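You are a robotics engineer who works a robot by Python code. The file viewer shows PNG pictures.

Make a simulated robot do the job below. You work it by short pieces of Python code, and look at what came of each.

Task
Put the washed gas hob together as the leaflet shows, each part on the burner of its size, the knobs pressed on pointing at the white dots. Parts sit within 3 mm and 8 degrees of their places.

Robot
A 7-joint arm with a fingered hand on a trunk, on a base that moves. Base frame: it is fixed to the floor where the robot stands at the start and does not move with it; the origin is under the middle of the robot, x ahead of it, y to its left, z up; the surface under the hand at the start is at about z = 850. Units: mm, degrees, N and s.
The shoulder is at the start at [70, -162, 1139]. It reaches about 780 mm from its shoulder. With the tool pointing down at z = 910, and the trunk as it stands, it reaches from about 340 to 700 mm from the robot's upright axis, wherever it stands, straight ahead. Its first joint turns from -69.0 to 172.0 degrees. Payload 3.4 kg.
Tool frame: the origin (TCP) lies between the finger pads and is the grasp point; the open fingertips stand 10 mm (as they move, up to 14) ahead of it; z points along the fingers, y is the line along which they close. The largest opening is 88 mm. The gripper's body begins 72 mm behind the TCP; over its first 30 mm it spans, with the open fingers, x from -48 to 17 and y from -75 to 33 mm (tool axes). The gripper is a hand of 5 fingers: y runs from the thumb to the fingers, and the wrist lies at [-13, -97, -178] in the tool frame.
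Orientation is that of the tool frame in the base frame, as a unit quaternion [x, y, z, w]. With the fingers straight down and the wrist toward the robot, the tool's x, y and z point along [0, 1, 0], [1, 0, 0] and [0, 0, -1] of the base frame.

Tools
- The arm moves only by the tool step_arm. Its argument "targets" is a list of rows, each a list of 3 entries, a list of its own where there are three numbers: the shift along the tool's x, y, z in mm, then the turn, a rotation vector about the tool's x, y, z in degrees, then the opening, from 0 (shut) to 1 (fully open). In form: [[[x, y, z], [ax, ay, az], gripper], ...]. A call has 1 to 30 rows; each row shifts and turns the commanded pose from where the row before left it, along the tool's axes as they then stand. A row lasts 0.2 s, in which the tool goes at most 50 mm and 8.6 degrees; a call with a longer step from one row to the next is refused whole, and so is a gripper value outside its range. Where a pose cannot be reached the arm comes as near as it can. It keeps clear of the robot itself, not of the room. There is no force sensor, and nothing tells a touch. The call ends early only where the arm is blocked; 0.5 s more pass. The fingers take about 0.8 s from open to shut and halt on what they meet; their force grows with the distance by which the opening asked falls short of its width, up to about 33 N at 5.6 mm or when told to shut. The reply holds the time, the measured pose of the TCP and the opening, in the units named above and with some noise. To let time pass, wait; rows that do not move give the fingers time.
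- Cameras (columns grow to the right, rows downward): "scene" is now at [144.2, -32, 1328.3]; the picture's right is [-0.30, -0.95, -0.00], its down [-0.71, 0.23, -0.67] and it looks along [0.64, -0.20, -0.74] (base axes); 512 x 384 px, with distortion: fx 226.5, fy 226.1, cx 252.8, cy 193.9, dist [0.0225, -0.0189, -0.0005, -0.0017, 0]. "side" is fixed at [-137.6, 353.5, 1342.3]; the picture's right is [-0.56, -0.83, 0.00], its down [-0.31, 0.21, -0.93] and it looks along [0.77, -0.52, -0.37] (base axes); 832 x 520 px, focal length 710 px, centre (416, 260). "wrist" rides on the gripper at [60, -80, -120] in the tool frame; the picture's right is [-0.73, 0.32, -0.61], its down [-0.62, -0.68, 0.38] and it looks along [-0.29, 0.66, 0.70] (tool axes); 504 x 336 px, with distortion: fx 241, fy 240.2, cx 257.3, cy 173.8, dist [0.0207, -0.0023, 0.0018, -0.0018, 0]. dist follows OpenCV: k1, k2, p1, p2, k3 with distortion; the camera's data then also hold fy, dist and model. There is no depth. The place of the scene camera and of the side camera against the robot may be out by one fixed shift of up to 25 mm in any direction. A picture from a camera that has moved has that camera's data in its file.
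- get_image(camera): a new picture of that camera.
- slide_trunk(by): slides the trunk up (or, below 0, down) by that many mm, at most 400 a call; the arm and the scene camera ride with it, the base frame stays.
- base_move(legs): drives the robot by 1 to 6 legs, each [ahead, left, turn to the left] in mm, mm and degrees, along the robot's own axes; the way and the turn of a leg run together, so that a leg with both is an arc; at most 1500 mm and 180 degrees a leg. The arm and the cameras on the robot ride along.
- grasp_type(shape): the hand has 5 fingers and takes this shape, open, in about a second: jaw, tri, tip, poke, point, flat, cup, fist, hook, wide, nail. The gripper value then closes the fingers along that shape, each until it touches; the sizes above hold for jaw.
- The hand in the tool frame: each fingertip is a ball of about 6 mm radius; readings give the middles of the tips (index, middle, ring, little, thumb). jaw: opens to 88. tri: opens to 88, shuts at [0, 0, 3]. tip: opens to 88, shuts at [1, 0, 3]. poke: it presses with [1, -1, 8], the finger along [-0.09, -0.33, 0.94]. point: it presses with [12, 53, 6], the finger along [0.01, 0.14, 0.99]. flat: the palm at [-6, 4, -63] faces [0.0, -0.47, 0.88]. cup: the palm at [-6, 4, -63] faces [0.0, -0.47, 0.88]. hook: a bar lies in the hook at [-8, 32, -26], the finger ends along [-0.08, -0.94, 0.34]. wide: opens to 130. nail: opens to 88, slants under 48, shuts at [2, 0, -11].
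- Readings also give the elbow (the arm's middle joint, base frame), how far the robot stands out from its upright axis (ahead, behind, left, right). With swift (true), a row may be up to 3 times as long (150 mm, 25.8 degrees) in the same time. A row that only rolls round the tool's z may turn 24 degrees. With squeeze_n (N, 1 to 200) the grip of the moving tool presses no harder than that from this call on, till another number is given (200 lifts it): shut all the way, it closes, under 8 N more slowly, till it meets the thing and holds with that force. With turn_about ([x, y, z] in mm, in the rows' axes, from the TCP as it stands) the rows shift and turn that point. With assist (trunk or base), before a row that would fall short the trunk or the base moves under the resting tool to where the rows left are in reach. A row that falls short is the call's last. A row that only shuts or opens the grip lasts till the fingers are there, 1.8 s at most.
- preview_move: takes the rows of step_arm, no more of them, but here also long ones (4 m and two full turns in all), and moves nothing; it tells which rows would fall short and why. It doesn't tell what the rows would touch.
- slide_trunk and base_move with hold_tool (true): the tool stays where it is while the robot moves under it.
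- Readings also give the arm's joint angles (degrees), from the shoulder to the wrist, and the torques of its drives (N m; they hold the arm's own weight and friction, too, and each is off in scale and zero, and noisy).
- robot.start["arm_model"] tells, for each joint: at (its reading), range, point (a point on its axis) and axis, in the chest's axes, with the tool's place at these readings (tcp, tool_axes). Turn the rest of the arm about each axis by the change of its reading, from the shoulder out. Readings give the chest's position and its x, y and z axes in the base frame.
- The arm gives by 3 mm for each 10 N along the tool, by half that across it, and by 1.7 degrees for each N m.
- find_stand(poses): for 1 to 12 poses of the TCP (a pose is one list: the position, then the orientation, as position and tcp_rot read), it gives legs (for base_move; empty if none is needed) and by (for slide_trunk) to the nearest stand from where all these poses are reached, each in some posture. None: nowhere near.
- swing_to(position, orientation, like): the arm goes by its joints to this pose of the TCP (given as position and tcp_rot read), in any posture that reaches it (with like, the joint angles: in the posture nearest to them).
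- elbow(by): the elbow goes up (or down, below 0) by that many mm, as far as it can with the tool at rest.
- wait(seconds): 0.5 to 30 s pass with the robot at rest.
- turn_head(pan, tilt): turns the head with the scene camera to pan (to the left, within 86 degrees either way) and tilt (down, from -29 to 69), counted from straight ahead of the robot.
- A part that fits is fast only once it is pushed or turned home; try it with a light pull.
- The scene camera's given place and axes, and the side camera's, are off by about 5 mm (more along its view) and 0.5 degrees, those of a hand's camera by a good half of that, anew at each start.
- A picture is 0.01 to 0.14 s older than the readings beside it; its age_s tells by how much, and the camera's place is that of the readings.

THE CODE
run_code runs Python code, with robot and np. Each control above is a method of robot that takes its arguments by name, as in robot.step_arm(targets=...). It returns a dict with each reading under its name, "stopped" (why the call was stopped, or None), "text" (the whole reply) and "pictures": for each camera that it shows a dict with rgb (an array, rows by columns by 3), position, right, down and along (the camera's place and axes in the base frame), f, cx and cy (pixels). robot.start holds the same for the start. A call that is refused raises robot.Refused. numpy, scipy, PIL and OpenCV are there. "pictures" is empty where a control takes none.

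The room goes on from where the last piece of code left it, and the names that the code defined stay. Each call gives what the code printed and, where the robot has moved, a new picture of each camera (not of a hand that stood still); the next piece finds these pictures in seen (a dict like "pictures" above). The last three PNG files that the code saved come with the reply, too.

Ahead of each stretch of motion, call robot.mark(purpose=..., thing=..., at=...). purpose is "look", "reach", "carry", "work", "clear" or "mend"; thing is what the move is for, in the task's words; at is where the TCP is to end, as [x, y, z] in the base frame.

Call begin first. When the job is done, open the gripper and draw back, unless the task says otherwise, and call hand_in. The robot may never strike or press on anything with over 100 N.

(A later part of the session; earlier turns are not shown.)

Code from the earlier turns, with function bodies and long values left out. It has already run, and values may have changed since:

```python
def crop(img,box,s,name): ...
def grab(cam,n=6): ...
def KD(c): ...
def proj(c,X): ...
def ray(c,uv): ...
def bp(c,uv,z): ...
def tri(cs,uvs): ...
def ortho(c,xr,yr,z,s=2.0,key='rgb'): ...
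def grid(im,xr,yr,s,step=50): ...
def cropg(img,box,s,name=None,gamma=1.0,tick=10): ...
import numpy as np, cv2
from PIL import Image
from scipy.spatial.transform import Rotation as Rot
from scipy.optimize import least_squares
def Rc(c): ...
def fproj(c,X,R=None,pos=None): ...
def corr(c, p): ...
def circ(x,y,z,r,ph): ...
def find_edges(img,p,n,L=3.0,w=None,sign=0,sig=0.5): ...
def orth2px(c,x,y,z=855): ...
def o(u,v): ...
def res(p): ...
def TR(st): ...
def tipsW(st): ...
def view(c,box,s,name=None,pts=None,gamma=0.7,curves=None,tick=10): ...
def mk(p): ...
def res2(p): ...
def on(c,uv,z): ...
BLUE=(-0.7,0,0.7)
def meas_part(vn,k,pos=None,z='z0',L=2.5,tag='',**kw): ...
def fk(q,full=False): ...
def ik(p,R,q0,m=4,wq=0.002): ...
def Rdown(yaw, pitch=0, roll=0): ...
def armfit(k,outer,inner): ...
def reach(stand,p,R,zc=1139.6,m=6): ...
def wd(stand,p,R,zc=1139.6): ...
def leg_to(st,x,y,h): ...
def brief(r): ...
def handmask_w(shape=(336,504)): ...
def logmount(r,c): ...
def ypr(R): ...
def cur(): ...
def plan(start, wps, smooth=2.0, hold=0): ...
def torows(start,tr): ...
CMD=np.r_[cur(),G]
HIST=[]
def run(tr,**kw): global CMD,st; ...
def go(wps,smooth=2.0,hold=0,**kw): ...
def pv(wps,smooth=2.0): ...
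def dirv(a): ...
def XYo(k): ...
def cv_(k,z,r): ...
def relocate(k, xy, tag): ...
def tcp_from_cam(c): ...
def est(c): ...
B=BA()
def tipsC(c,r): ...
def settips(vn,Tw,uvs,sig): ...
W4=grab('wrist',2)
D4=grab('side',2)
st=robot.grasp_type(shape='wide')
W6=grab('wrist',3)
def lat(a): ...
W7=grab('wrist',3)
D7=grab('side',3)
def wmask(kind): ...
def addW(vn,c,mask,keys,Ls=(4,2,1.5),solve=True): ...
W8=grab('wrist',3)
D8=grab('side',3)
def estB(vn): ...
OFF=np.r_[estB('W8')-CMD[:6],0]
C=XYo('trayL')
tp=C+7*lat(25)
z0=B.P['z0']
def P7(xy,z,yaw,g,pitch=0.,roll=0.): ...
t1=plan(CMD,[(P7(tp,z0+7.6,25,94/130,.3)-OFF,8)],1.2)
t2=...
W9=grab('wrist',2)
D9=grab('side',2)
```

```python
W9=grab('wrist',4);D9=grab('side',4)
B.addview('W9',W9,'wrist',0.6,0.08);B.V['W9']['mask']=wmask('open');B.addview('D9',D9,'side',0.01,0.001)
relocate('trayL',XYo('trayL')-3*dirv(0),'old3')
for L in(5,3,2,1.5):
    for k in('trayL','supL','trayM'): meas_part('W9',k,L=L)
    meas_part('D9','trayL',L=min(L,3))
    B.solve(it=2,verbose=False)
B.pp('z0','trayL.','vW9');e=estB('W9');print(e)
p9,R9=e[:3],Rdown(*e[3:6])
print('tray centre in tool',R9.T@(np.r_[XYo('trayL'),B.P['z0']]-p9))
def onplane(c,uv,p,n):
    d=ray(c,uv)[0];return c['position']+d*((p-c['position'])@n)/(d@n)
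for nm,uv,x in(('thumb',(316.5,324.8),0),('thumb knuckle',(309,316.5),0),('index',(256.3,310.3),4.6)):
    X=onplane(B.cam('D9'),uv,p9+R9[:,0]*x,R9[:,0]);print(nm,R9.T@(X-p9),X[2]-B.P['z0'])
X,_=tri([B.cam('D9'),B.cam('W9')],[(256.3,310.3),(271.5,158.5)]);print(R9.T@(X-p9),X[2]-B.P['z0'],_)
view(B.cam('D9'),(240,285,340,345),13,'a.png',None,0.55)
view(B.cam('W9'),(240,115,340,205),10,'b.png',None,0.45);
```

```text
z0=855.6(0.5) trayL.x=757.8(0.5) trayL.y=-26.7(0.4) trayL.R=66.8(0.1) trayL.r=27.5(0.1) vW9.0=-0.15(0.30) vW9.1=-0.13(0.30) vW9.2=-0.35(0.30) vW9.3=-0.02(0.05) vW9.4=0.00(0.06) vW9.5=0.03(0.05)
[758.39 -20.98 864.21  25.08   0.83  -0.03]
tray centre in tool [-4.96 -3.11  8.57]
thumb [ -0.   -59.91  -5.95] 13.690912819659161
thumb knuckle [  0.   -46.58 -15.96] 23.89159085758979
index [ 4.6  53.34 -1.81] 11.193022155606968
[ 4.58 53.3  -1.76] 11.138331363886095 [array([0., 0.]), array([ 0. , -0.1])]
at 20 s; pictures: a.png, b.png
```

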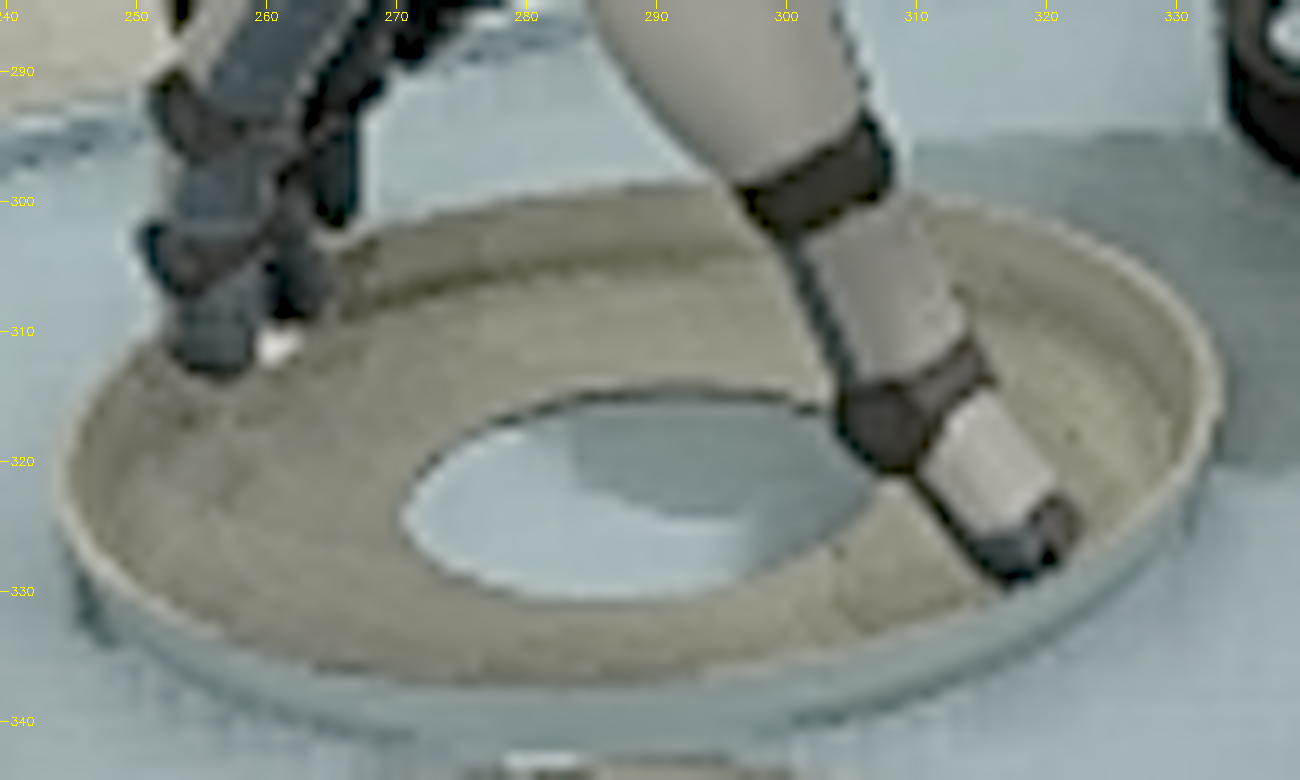

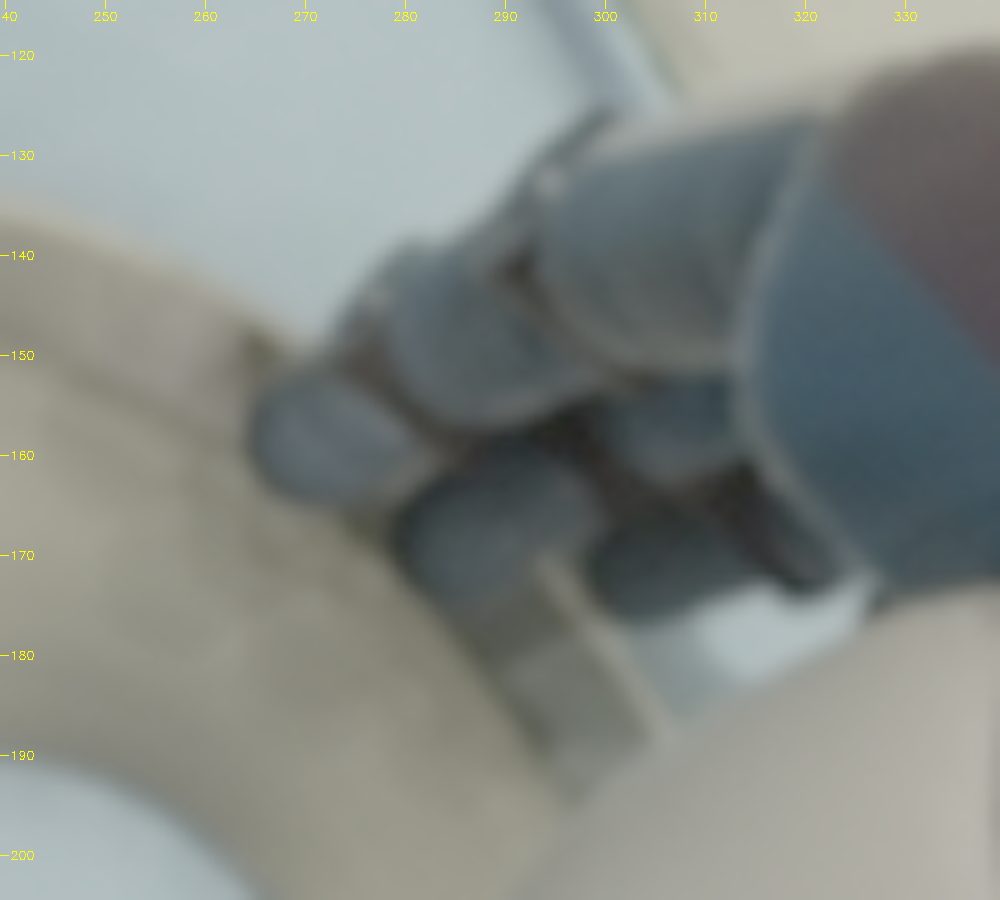

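```python
st=robot.wait(seconds=0.5);print(st['text'])
W10=grab('wrist',2);print(est(W10))
D10=grab('side',2)
view(B.fix(D10,'side'),(240,285,340,345),13,'a.png',tipsC(W10,st),0.55);
```

```text
time: 20.9
position: [757.5, -20.1, 862.1]
tcp_rot: [0.537, 0.844, 0.003, 0.003]
gripper_width: 118.0
shape: wide
fingertips: [[4.7, 64.1, -6.1], [-8.6, 64.1, -4.0], [-23.5, 62.9, -7.5], [-37.0, 58.4, -24.2], [-0.6, -67.4, -9.1]]
joint angles: [94.0, 23.7, -122.4, 65.5, 69.1, -40.8, 65.9]
joint torques: [14.26, -1.19, 3.17, -1.06, 0.0, 0.03, 0.06]
elbow: [550.1, -282.4, 1147.9]
trunk travel left (down, up): [-625.0, 315.0]
robot x, y, heading: [108.0, -231.3, 29.8]
stands out: [745.0, 261.0, 261.0, 342.0]
chest position: [108.0, -234.3, 1141.3]
chest axes: [[0.8668, 0.4987, -0.001], [-0.4987, 0.8668, 0.0014], [0.0016, -0.0007, 1.0]]
head pan, tilt: [-42.0, 48.0]
[758.11 -21.04 862.57  25.08   0.55  -0.1 ]
at 21 s; pictures: scene, wrist, side, a.png
```

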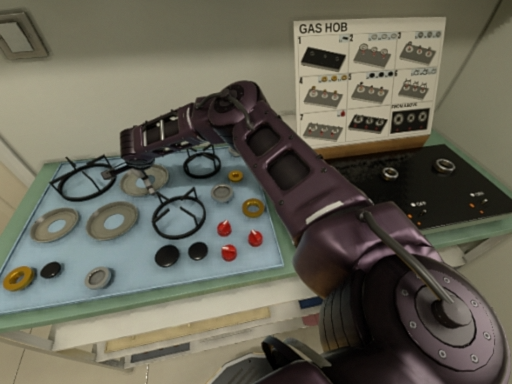

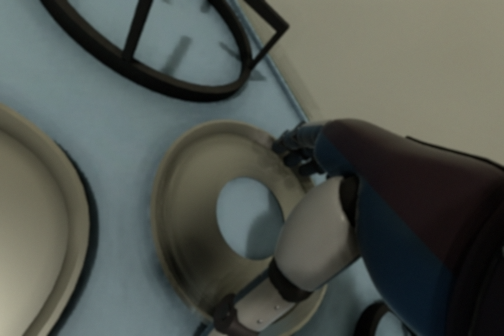

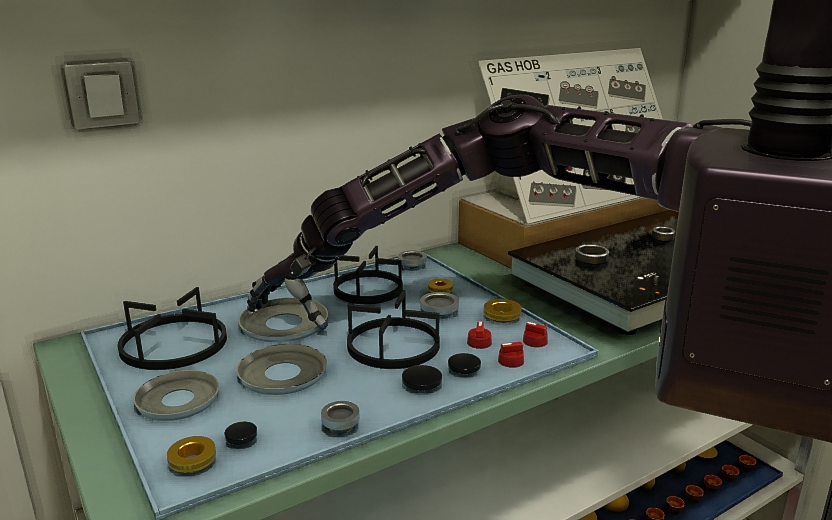

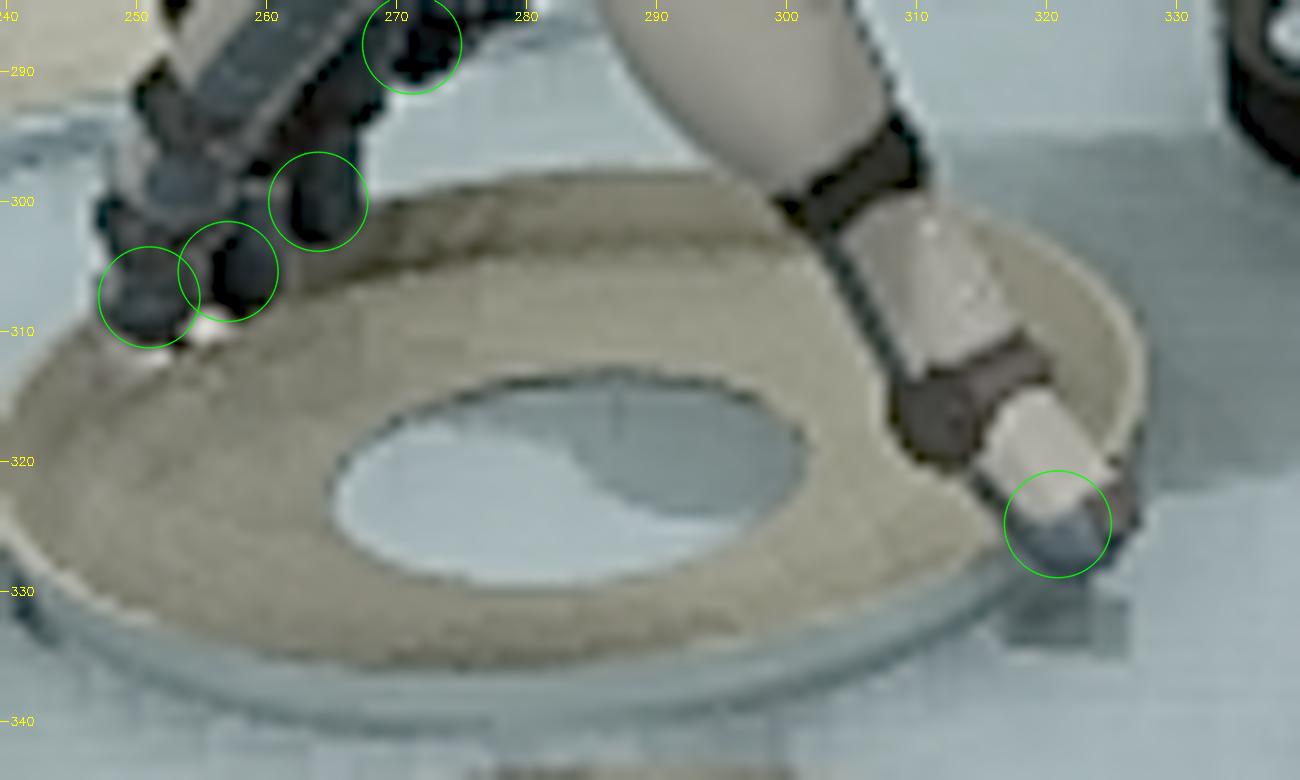

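```python
def frame(t):return Rot.from_rotvec(np.radians([t[0],t[1],0])).as_matrix()
def fitobj(views,circs,p0,free=(0,1,2,3,4),Ls=(5,3,2,1.5),prior=(20,20,10,10,10),show=None,Rb=np.eye(3),minG=2):
    # views: [(cam,mask,sig)], circs: [(z,r,side,w,sign)], p=(x,y,z,rx,ry) pose of a part's foot
    p=np.array(p0,float);p0=p.copy();free=list(free)
    X=lambda p,z,r,ph:p[:3]+circ(0,0,z,r,ph)@(frame(p[3:])@Rb).T
    for L in Ls:
        ob=[]
        for c,mask,sig in views:
            for z,r,side,w,sign in circs:
                N=int(np.clip(np.pi*r*c['f']/np.linalg.norm(p[:3]-c['position']),16,120));ph=np.arange(N)*2*np.pi/N
                P=X(p,z,r,ph);u=X(p,z,r+1,ph)-P;v=c['position']-P;cs=(u*v).sum(1)/np.linalg.norm(v,axis=1)
                ph=ph[{'all':cs>-9,'near':cs>0.03,'far':cs<-0.03}[side]]
                if len(ph)<2:continue
                a=fproj(c,X(p,z,r,ph));t=fproj(c,X(p,z,r,ph+.01))-a;n=np.c_[t[:,1],-t[:,0]]/(np.linalg.norm(t,axis=1,keepdims=True)+1e-12)
                n*=np.sign((n*(fproj(c,X(p,z,r+.5,ph))-a)).sum(1))[:,None]
                q,g,ok=find_edges(c.get('rgbf',c['rgb'].astype(np.float32)),a,n,L,w,sign);ok&=g>minG
                if mask is not None: ok&=~mask[np.clip(a[:,1].round().astype(int),0,mask.shape[0]-1),np.clip(a[:,0].round().astype(int),0,mask.shape[1]-1)]
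                if ok.sum()>1:ob.append((c,z,r,ph[ok],q[ok],n[ok],sig))
        def f(x):
            pp=p.copy();pp[free]=x
            return np.concatenate([((fproj(c,X(pp,z,r,ph))-q)*n).sum(1)/sig for c,z,r,ph,q,n,sig in ob]+[(pp-p0)/np.array(prior)*2])
        s=least_squares(f,p[free],loss='cauchy',f_scale=1.5);p[free]=s.x
    print('fit',p,'n',len(s.fun),'med',np.median(np.abs(s.fun)).round(2),'sd',2*np.sqrt(np.diag(np.linalg.inv(s.jac.T@s.jac))))
    for i,(box,sc,name) in enumerate(show or []):
        c=views[i][0];im=cropg(c.get('rgbf',c['rgb']),box,sc,None,0.6);f2=lambda q:(np.array(q)-box[:2]+.5)*sc-.5
        for cc,z,r,ph,q,n,sig in ob:
            if cc is not c:continue
            for a,b in zip(f2(fproj(c,X(p,z,r,ph))),f2(q)):
                cv2.circle(im,(int(b[0]*16),int(b[1]*16)),20,(255,0,255),-1,cv2.LINE_AA,4);cv2.circle(im,(int(a[0]*16),int(a[1]*16)),20,(0,255,0),-1,cv2.LINE_AA,4)
        Image.fromarray(im).save(name)
    return p
def trayC(k):return [(1.,B.P[k+'.r'],'all',BLUE,-1),(B.P['ht'],B.P[k+'.R'],'all',BLUE,1)]
addW('W10',W10,'wide',['supL','trayM'])
c=B.cam('W10');p0=bp(c,(250,218),856.6)[0];p0[2]=855.6
pt=fitobj([(c,wmask('wide'),.4),(B.fix(D10,'side'),None,.3)],trayC('trayL'),np.r_[p0,0,0],show=[((120,100,340,336),4.5,'a.png'),((230,285,340,345),11,'b.png')])
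e=estB('W10');print(e)
Tw=e[:3]+np.array(st['fingertips'])@Rdown(*e[3:6]).T
for t in (Tw-pt[:3])@frame(pt[3:]):print('r',np.hypot(*t[:2]).round(1),'h',t[2].round(1))
```

```text
fit [766.11 -21.17 855.59   0.23   0.14] n 293 med 0.42 sd [0.11 0.07 0.14 0.17 0.13]
[757.71 -21.4  862.05  25.06   0.51  -0.08]
r 56.9 h 13.1
r 56.6 h 11.1
r 58.7 h 14.7
r 60.5 h 31.4
r 75.2 h 14.9
at 21 s; pictures: a.png, b.png
```

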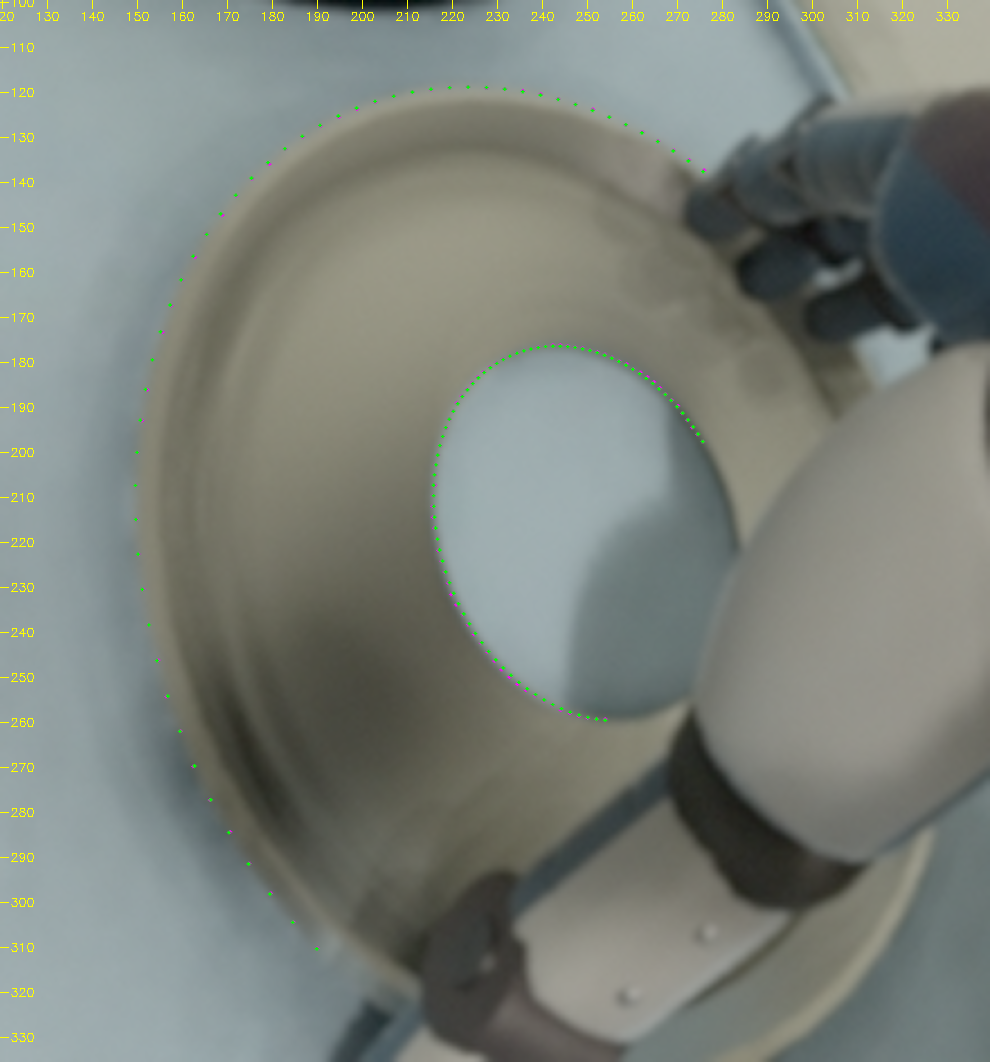

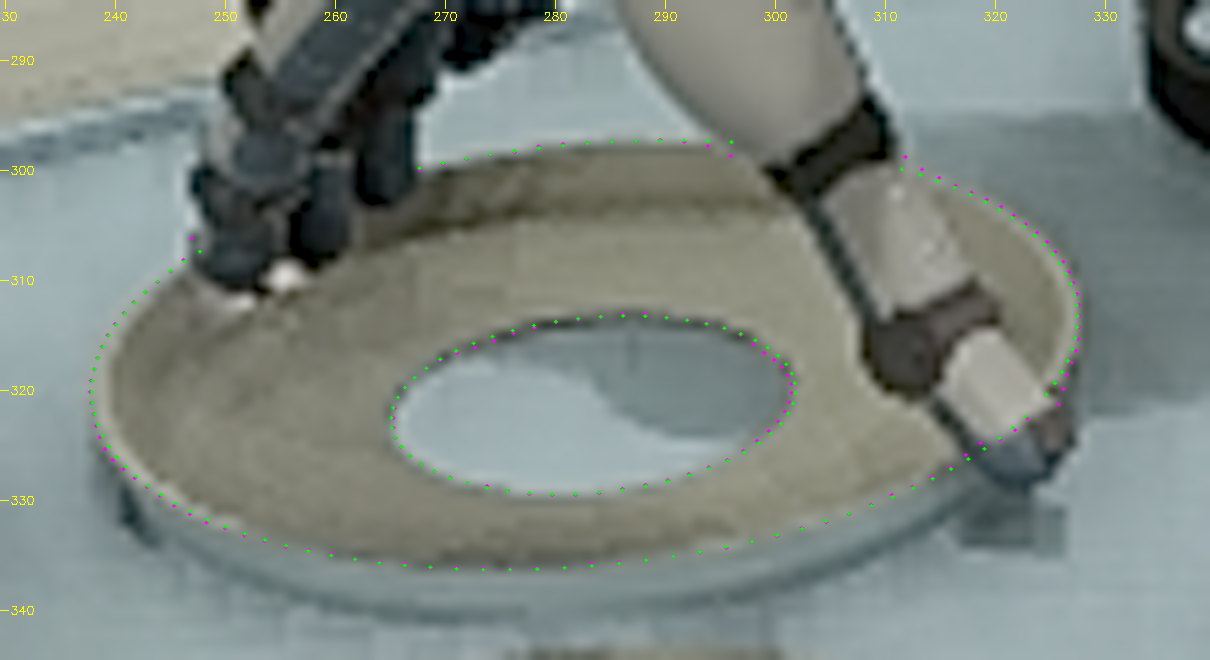

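```python
relocate('trayL',pt[:2],'old4');B.pr['trayL.x']=(pt[0],.3);B.pr['trayL.y']=(pt[1],.3)
OFF=np.array([0.3,0.6,-0.2,0,0,0.1,0])
C=pt[:2];tp=C+10*lat(25);z0=B.P['z0']
robot.mark(purpose='mend',thing='large drip tray',at=[float(tp[0]),float(tp[1]),863])
up=CMD.copy();up[2]+=11
go([(up,10),(P7(tp,z0+19,25,92/130,.7,5)-OFF,8),(P7(tp,z0+10.7,25,92/130,.7,5)-OFF,4)],smooth=1.0,hold=1)
print(st['fingertips'])
def relTips(p,e,tips):
    Tw=e[:3]+np.array(tips)@Rdown(*e[3:6]).T
    print('r,h:',[(round(float(np.hypot(*t[:2])),1),round(float(t[2]),1)) for t in (Tw-p[:3])@frame(p[3:])])
W11=grab('wrist',2);D11=grab('side',2);addW('W11',W11,'open',['supL','trayM']);e=estB('W11');print(e,est(W11),tp)
pt=fitobj([(B.cam('W11'),wmask('open'),.4),(B.fix(D11,'side'),None,.3)],trayC('trayL'),pt,show=[((120,100,340,336),4.5,'a.png'),((230,285,340,345),11,'b.png')])
relTips(pt,e,st['fingertips'])
```

```text
rows 7 t 22.9 cmd [761.58 -12.7  866.44  25.     0.7    4.9    0.71] meas-cmd [-1.18  0.8   3.96  0.12 -0.2   0.3 ] w 89.8 q [92.8, 24.7, -119.0, 63.1, 73.6, -38.1, 61.6] el [553.9, -282.7, 1140.3] tq [11.89, -0.78, 2.61, -0.65, 0.06, 0.03, -0.03]
  tips [[5.3, 48.4, 2.8], [-9.1, 52.2, 1.7], [0.1, -54.2, -0.4]]
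[[5.3, 48.4, 2.8], [-9.1, 52.2, 1.7], [-23.5, 53.0, -1.5], [-35.9, 50.6, -17.2], [0.1, -54.2, -0.4]]
[761.52 -12.53 870.03  25.08   0.34   5.22] [761.44 -12.39 870.22  25.15   0.33   5.2 ] [761.88 -12.1 ]
fit [766.31 -21.11 855.72   0.12   0.03] n 279 med 0.4 sd [0.1  0.08 0.13 0.17 0.13]
r,h: [(50.1, 12.3), (51.5, 12.1), (54.1, 14.0), (56.9, 28.5), (55.8, 14.4)]
at 23 s; pictures: scene, wrist, side, a.png, b.png
```

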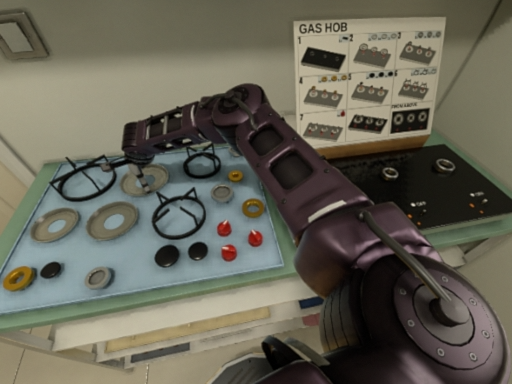

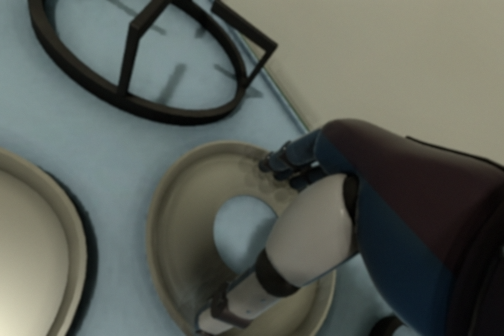

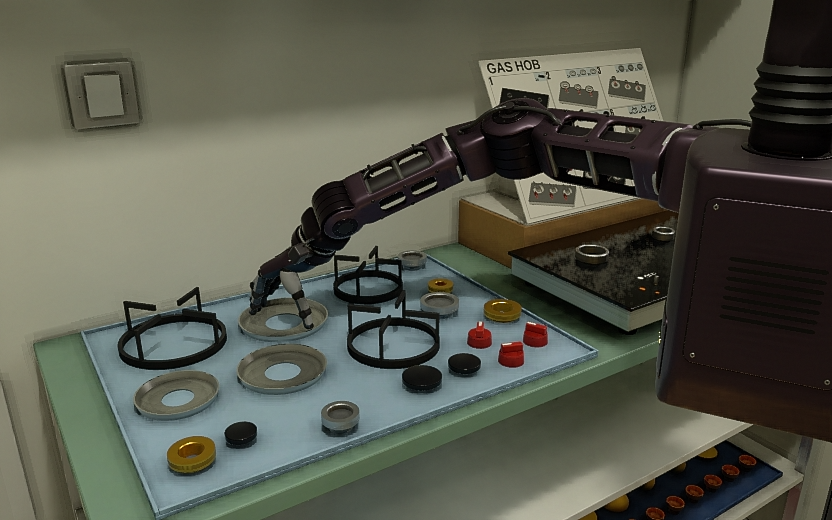

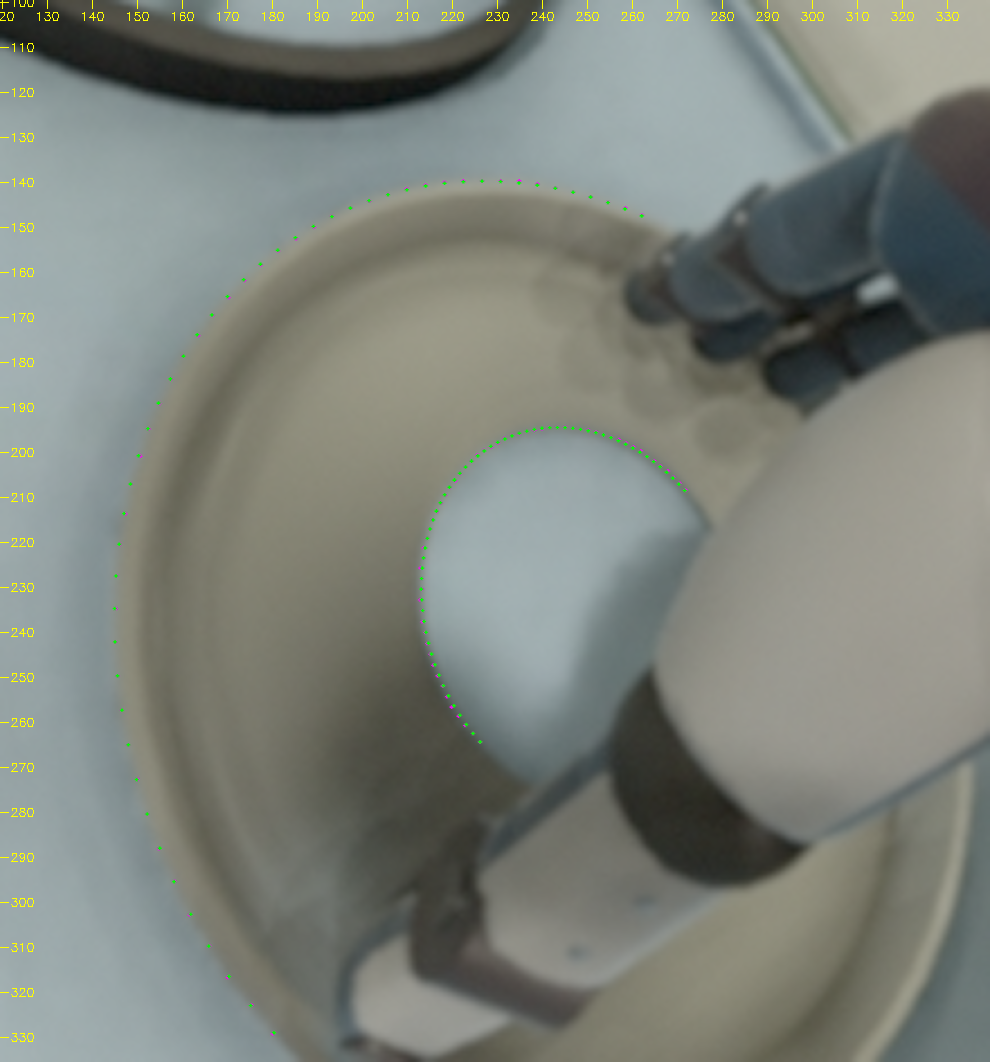

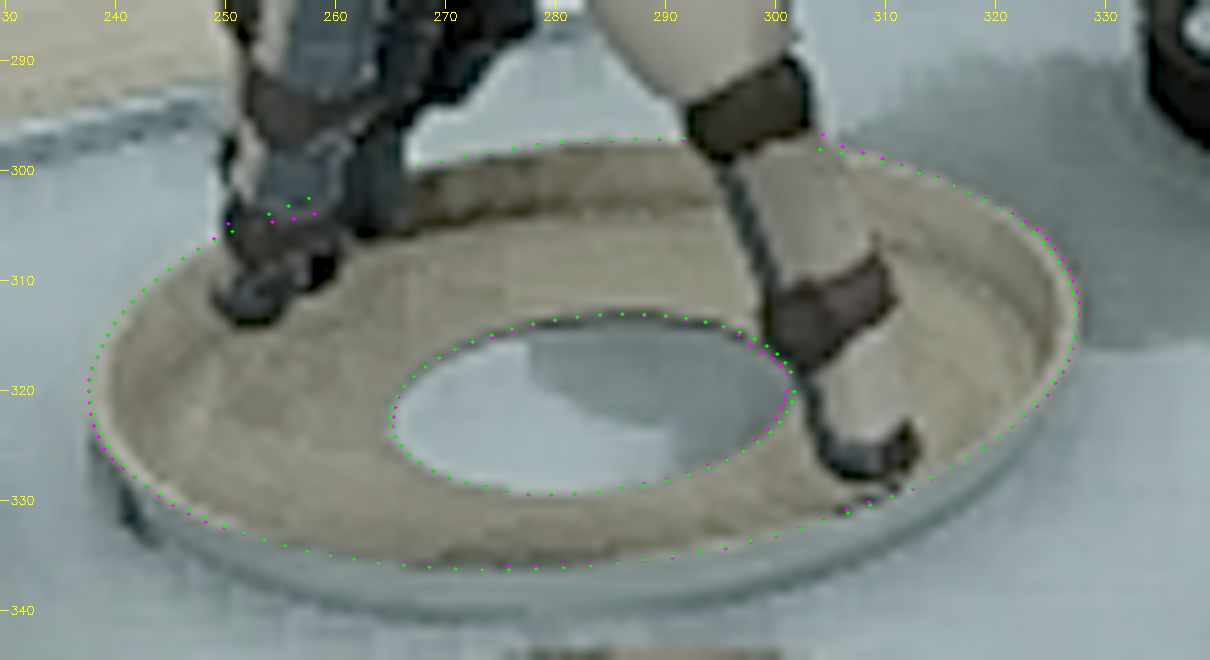

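```python
W11=grab('wrist',6);D11=grab('side',6)
cw=B.fix(corr(W11,[B.P[f'vW11.{i}'] for i in range(6)]),'wrist');cd=B.fix(D11,'side')
phh=np.linspace(0,2*np.pi,400)
cs=[circ(pt[0],pt[1],pt[2]+10.2,r,phh) for r in(64.7,66.8)]
Tw=e[:3]+np.array(st['fingertips'])@Rdown(*e[3:6]).T
view(cd,(292,308,322,338),32,'a.png',Tw[[4]],0.55,cs,5)
view(cw,(180,285,240,336),18,'b.png',Tw[[4]],0.55,cs,5)
addW('W4',W4,'shut',['supL','trayM']);e4=estB('W4')
p4=fitobj([(B.cam('W4'),wmask('shut'),.4),(B.fix(D4,'side'),None,.3)],trayC('trayL'),np.r_[764,-29,856,0,0])
relTips(p4,e4,HIST[2][1]['fingertips']);print(HIST[2][1]['fingertips'])
view(cd,(240,292,275,322),30,'c.png',Tw[[0,1,2]],0.55,cs,5);
```

```text
fit [764.17 -29.41 856.27  -0.36   0.54] n 261 med 0.31 sd [0.17 0.12 0.12 0.14 0.1 ]
r,h: [(59.9, 10.6), (59.1, 10.1), (92.1, 56.6), (96.6, 60.3), (68.8, 8.2)]
[[7.7, 6.2, 1.6], [-8.0, 6.6, 2.4], [-20.7, -6.1, -52.2], [-29.9, -6.8, -56.4], [0.1, -3.5, 0.5]]
at 23 s; pictures: a.png, b.png, c.png
```

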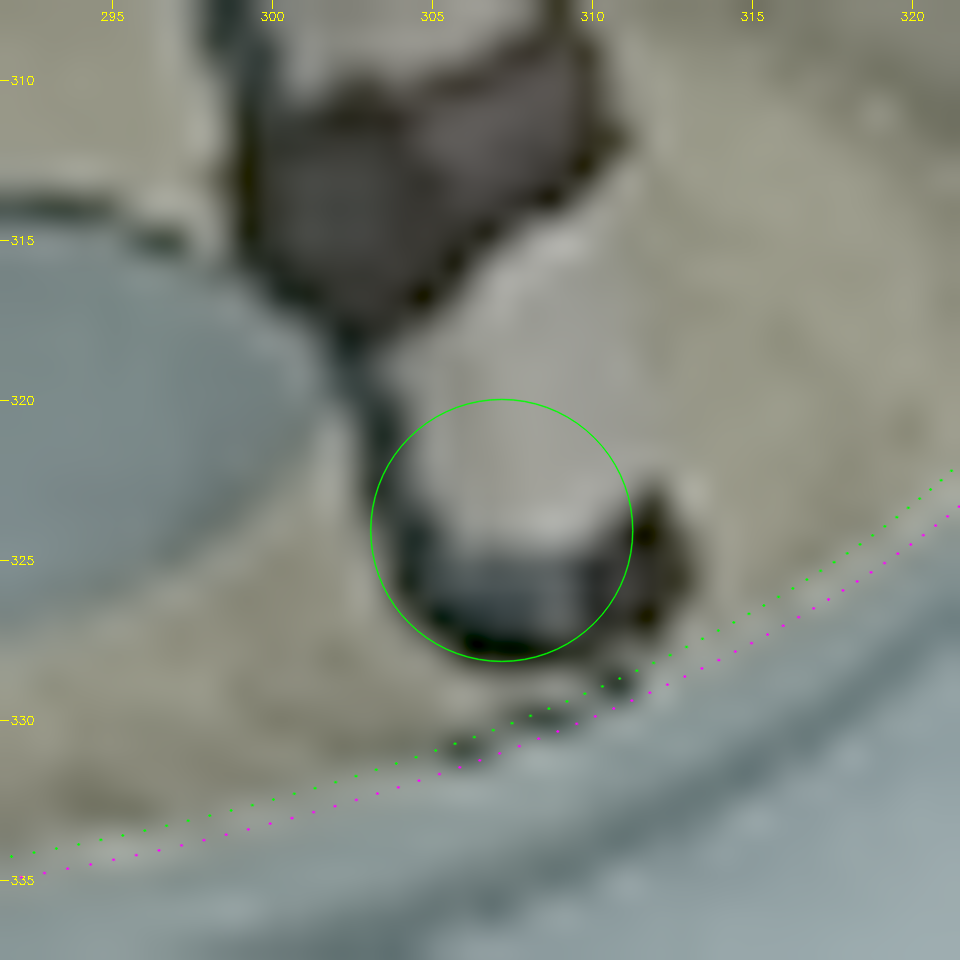

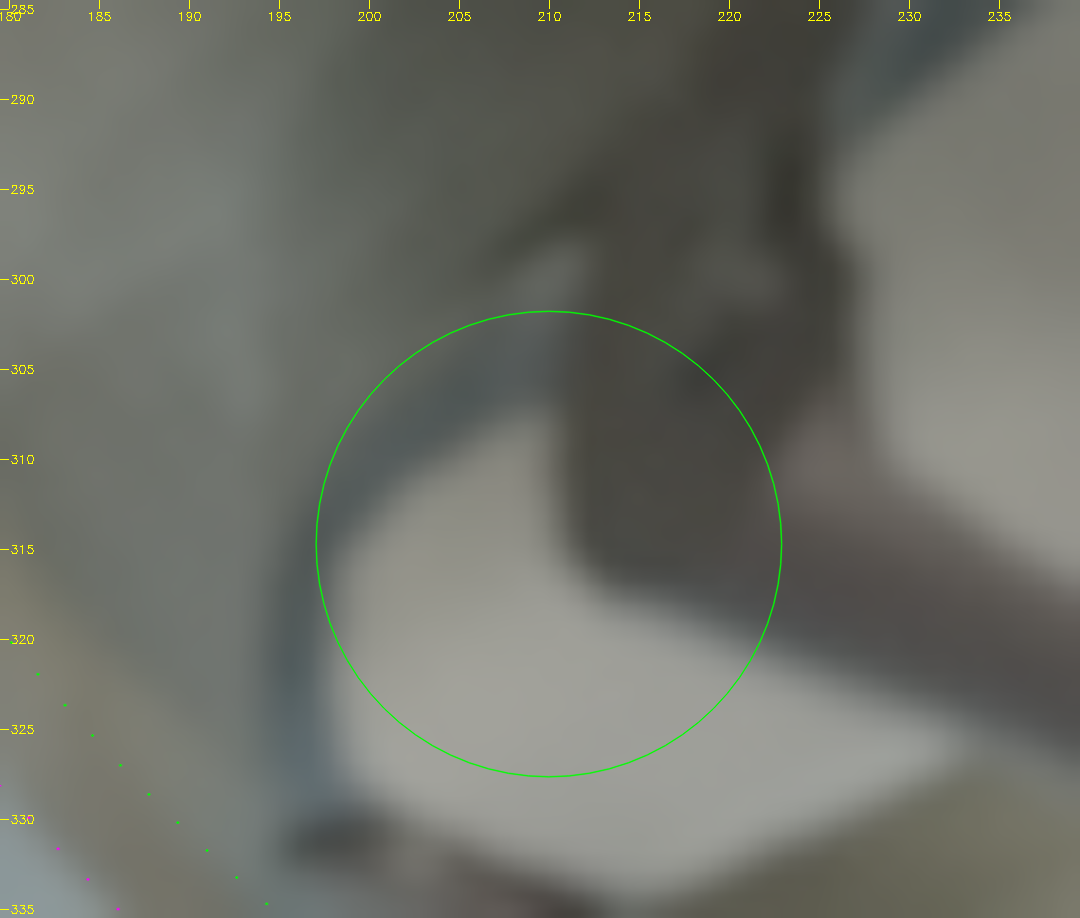

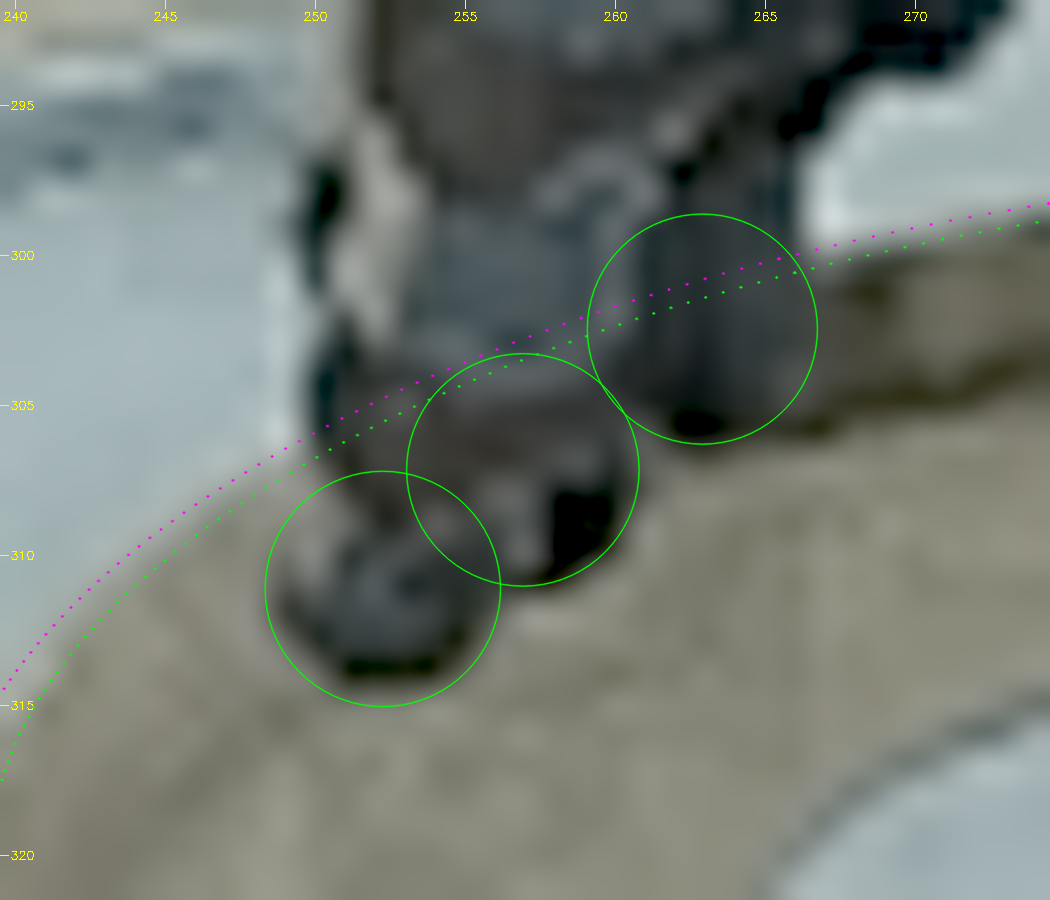

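```python
tp=pt[:2]+10*lat(25)+0.5*dirv(25)
tr=np.array([P7(tp,z0+15,25,90/130,.7,5),P7(tp,z0+15,25,80/130,.7,5),P7(tp,z0+13,25,80/130,.7,5),P7(tp,z0+11.3,25,80/130,.7,5),P7(tp,z0+11.3,25,80/130,.7,5)])-OFF
run(tr);print(st['fingertips'])
def check(tag,mask='open',keys=('supL','trayM')):
    global pt,e
    Wx=grab('wrist',2);Dx=grab('side',2);addW(tag,Wx,mask,keys);e=estB(tag);print('pose',e,'dev',e-CMD[:6]-OFF[:6])
    pt=fitobj([(B.cam(tag),wmask(mask),.4),(B.fix(Dx,'side'),None,.3)],trayC('trayL'),pt,show=[((120,100,340,336),4.5,'a.png'),((230,275,340,345),11,'b.png')])
    relTips(pt,e,st['fingertips'])
check('W12')
```

```text
rows 5 t 24.4 cmd [762.24 -12.44 867.04  25.     0.7    4.9    0.62] meas-cmd [ 0.16 -0.76  1.06  0.13  0.04 -0.08] w 80.6 q [92.6, 24.7, -119.1, 63.2, 72.5, -37.9, 62.4] el [554.8, -283.8, 1139.1] tq [14.55, -0.71, 3.4, -1.17, -0.11, 0.22, 0.08]
  tips [[4.7, 43.5, 3.9], [-8.6, 46.1, 3.7], [-0.1, -46.6, 2.0]]
[[4.7, 43.5, 3.9], [-8.6, 46.1, 3.7], [-22.9, 46.4, 0.2], [-36.6, 46.5, -15.9], [-0.1, -46.6, 2.0]]
pose [762.37 -12.52 867.79  25.11   0.81   4.91] dev [-0.17 -0.68  0.95  0.11  0.11 -0.09]
fit [765.89 -21.14 855.96  -0.     0.12] n 268 med 0.41 sd [0.1  0.08 0.13 0.16 0.14]
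r,h: [(46.3, 9.0), (46.6, 8.1), (48.8, 10.4), (54.7, 25.3), (47.1, 9.1)]
at 24 s; pictures: scene, wrist, side, a.png, b.png
```

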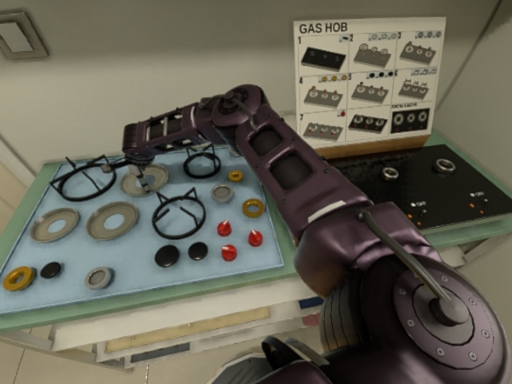

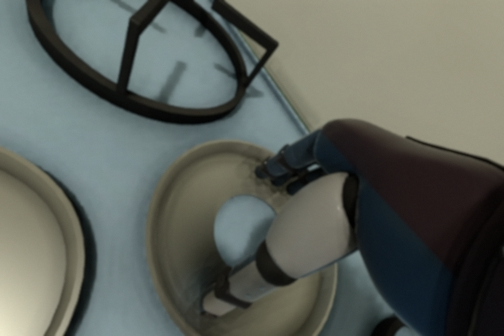

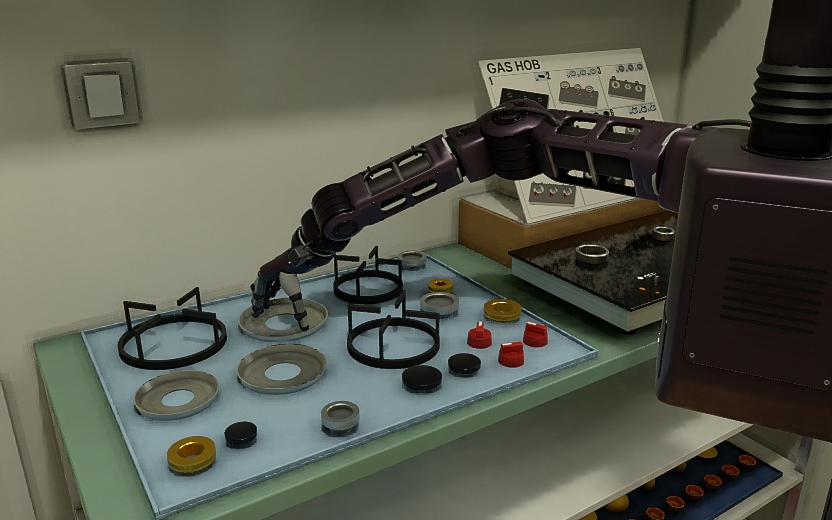

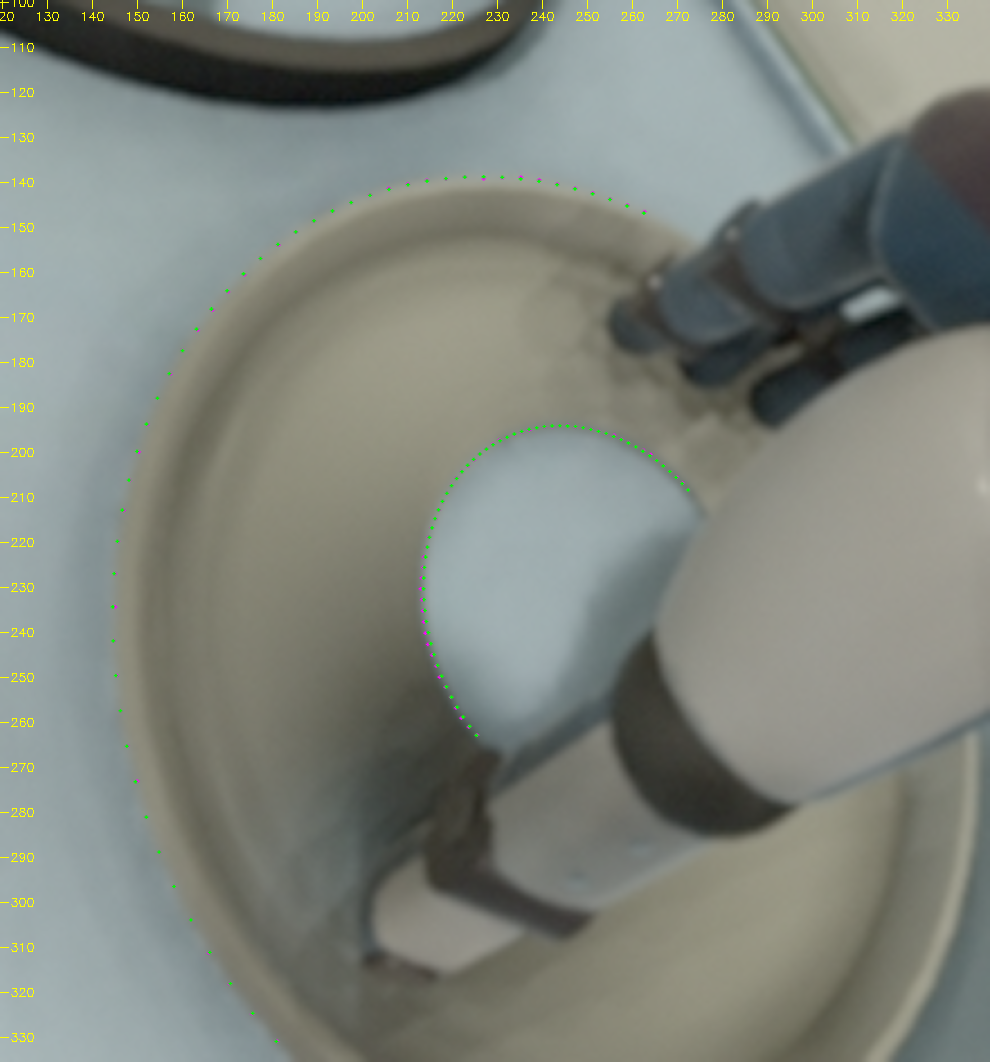

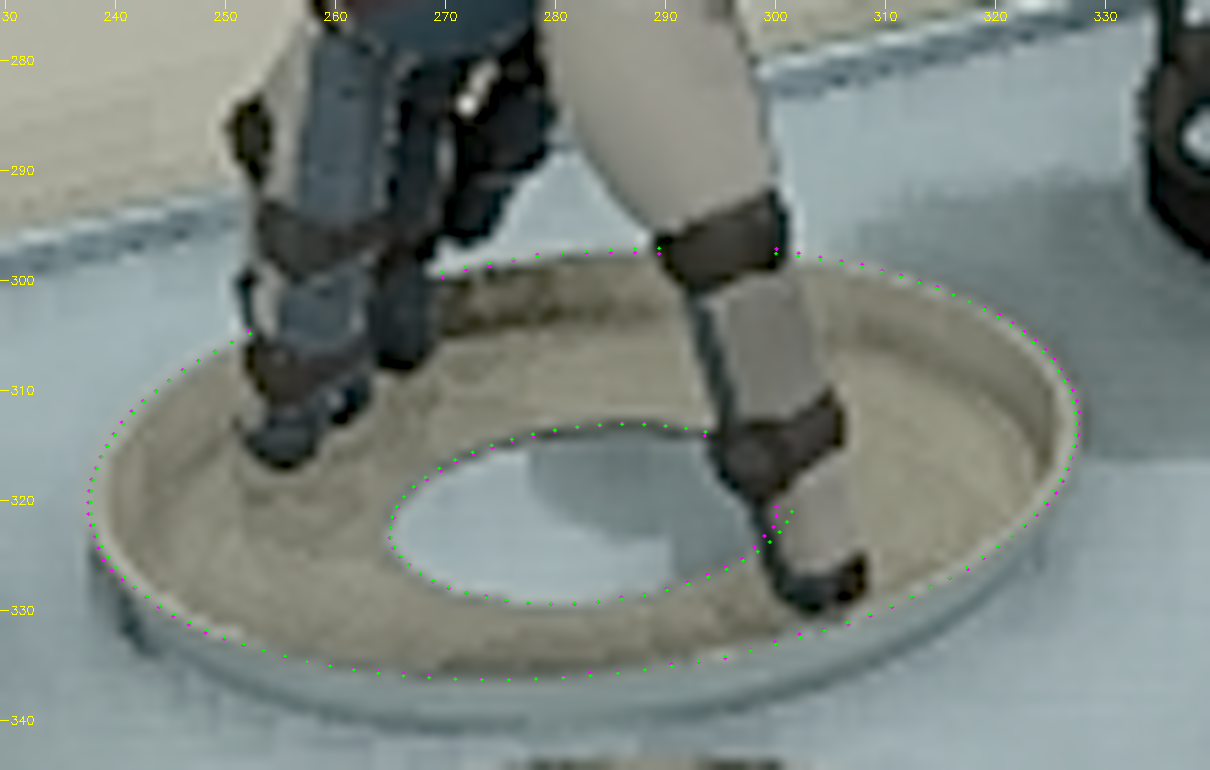

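```python
tr=np.array([P7(tp,z0+z,25,g/130,.7,5) for g,z in((86,11.3),(92,10.1),(98,8.4),(104,7.2),(104,7.2),(104,7.2))])-OFF
run(tr);print(st['fingertips'])
check('W13')
```

```text
rows 6 t 26.7 cmd [762.24 -12.44 862.94  25.     0.7    4.9    0.8 ] meas-cmd [ 0.66  0.44  2.56  0.3   0.3  -0.06] w 110.8 q [92.9, 24.1, -120.8, 62.6, 73.3, -36.7, 62.8] el [551.1, -281.7, 1143.6] tq [12.89, -0.94, 3.01, -0.82, 0.11, 0.01, 0.1]
  tips [[5.0, 58.0, -4.3], [-9.3, 56.8, -0.3], [-2.3, -55.4, -1.6]]
[[5.0, 58.0, -4.3], [-9.3, 56.8, -0.3], [-22.2, 55.9, -2.4], [-35.8, 55.2, -20.2], [-2.3, -55.4, -1.6]]
pose [763.26 -12.63 865.59  25.05   0.93   4.89] dev [ 0.72 -0.79  2.85  0.05  0.23 -0.11]
fit [766.18 -20.26 855.92   0.09   0.1 ] n 274 med 0.43 sd [0.1  0.07 0.13 0.18 0.14]
r,h: [(59.9, 15.4), (57.4, 10.2), (58.2, 11.2), (62.7, 27.8), (55.2, 10.1)]
at 27 s; pictures: scene, wrist, side, a.png, b.png
```

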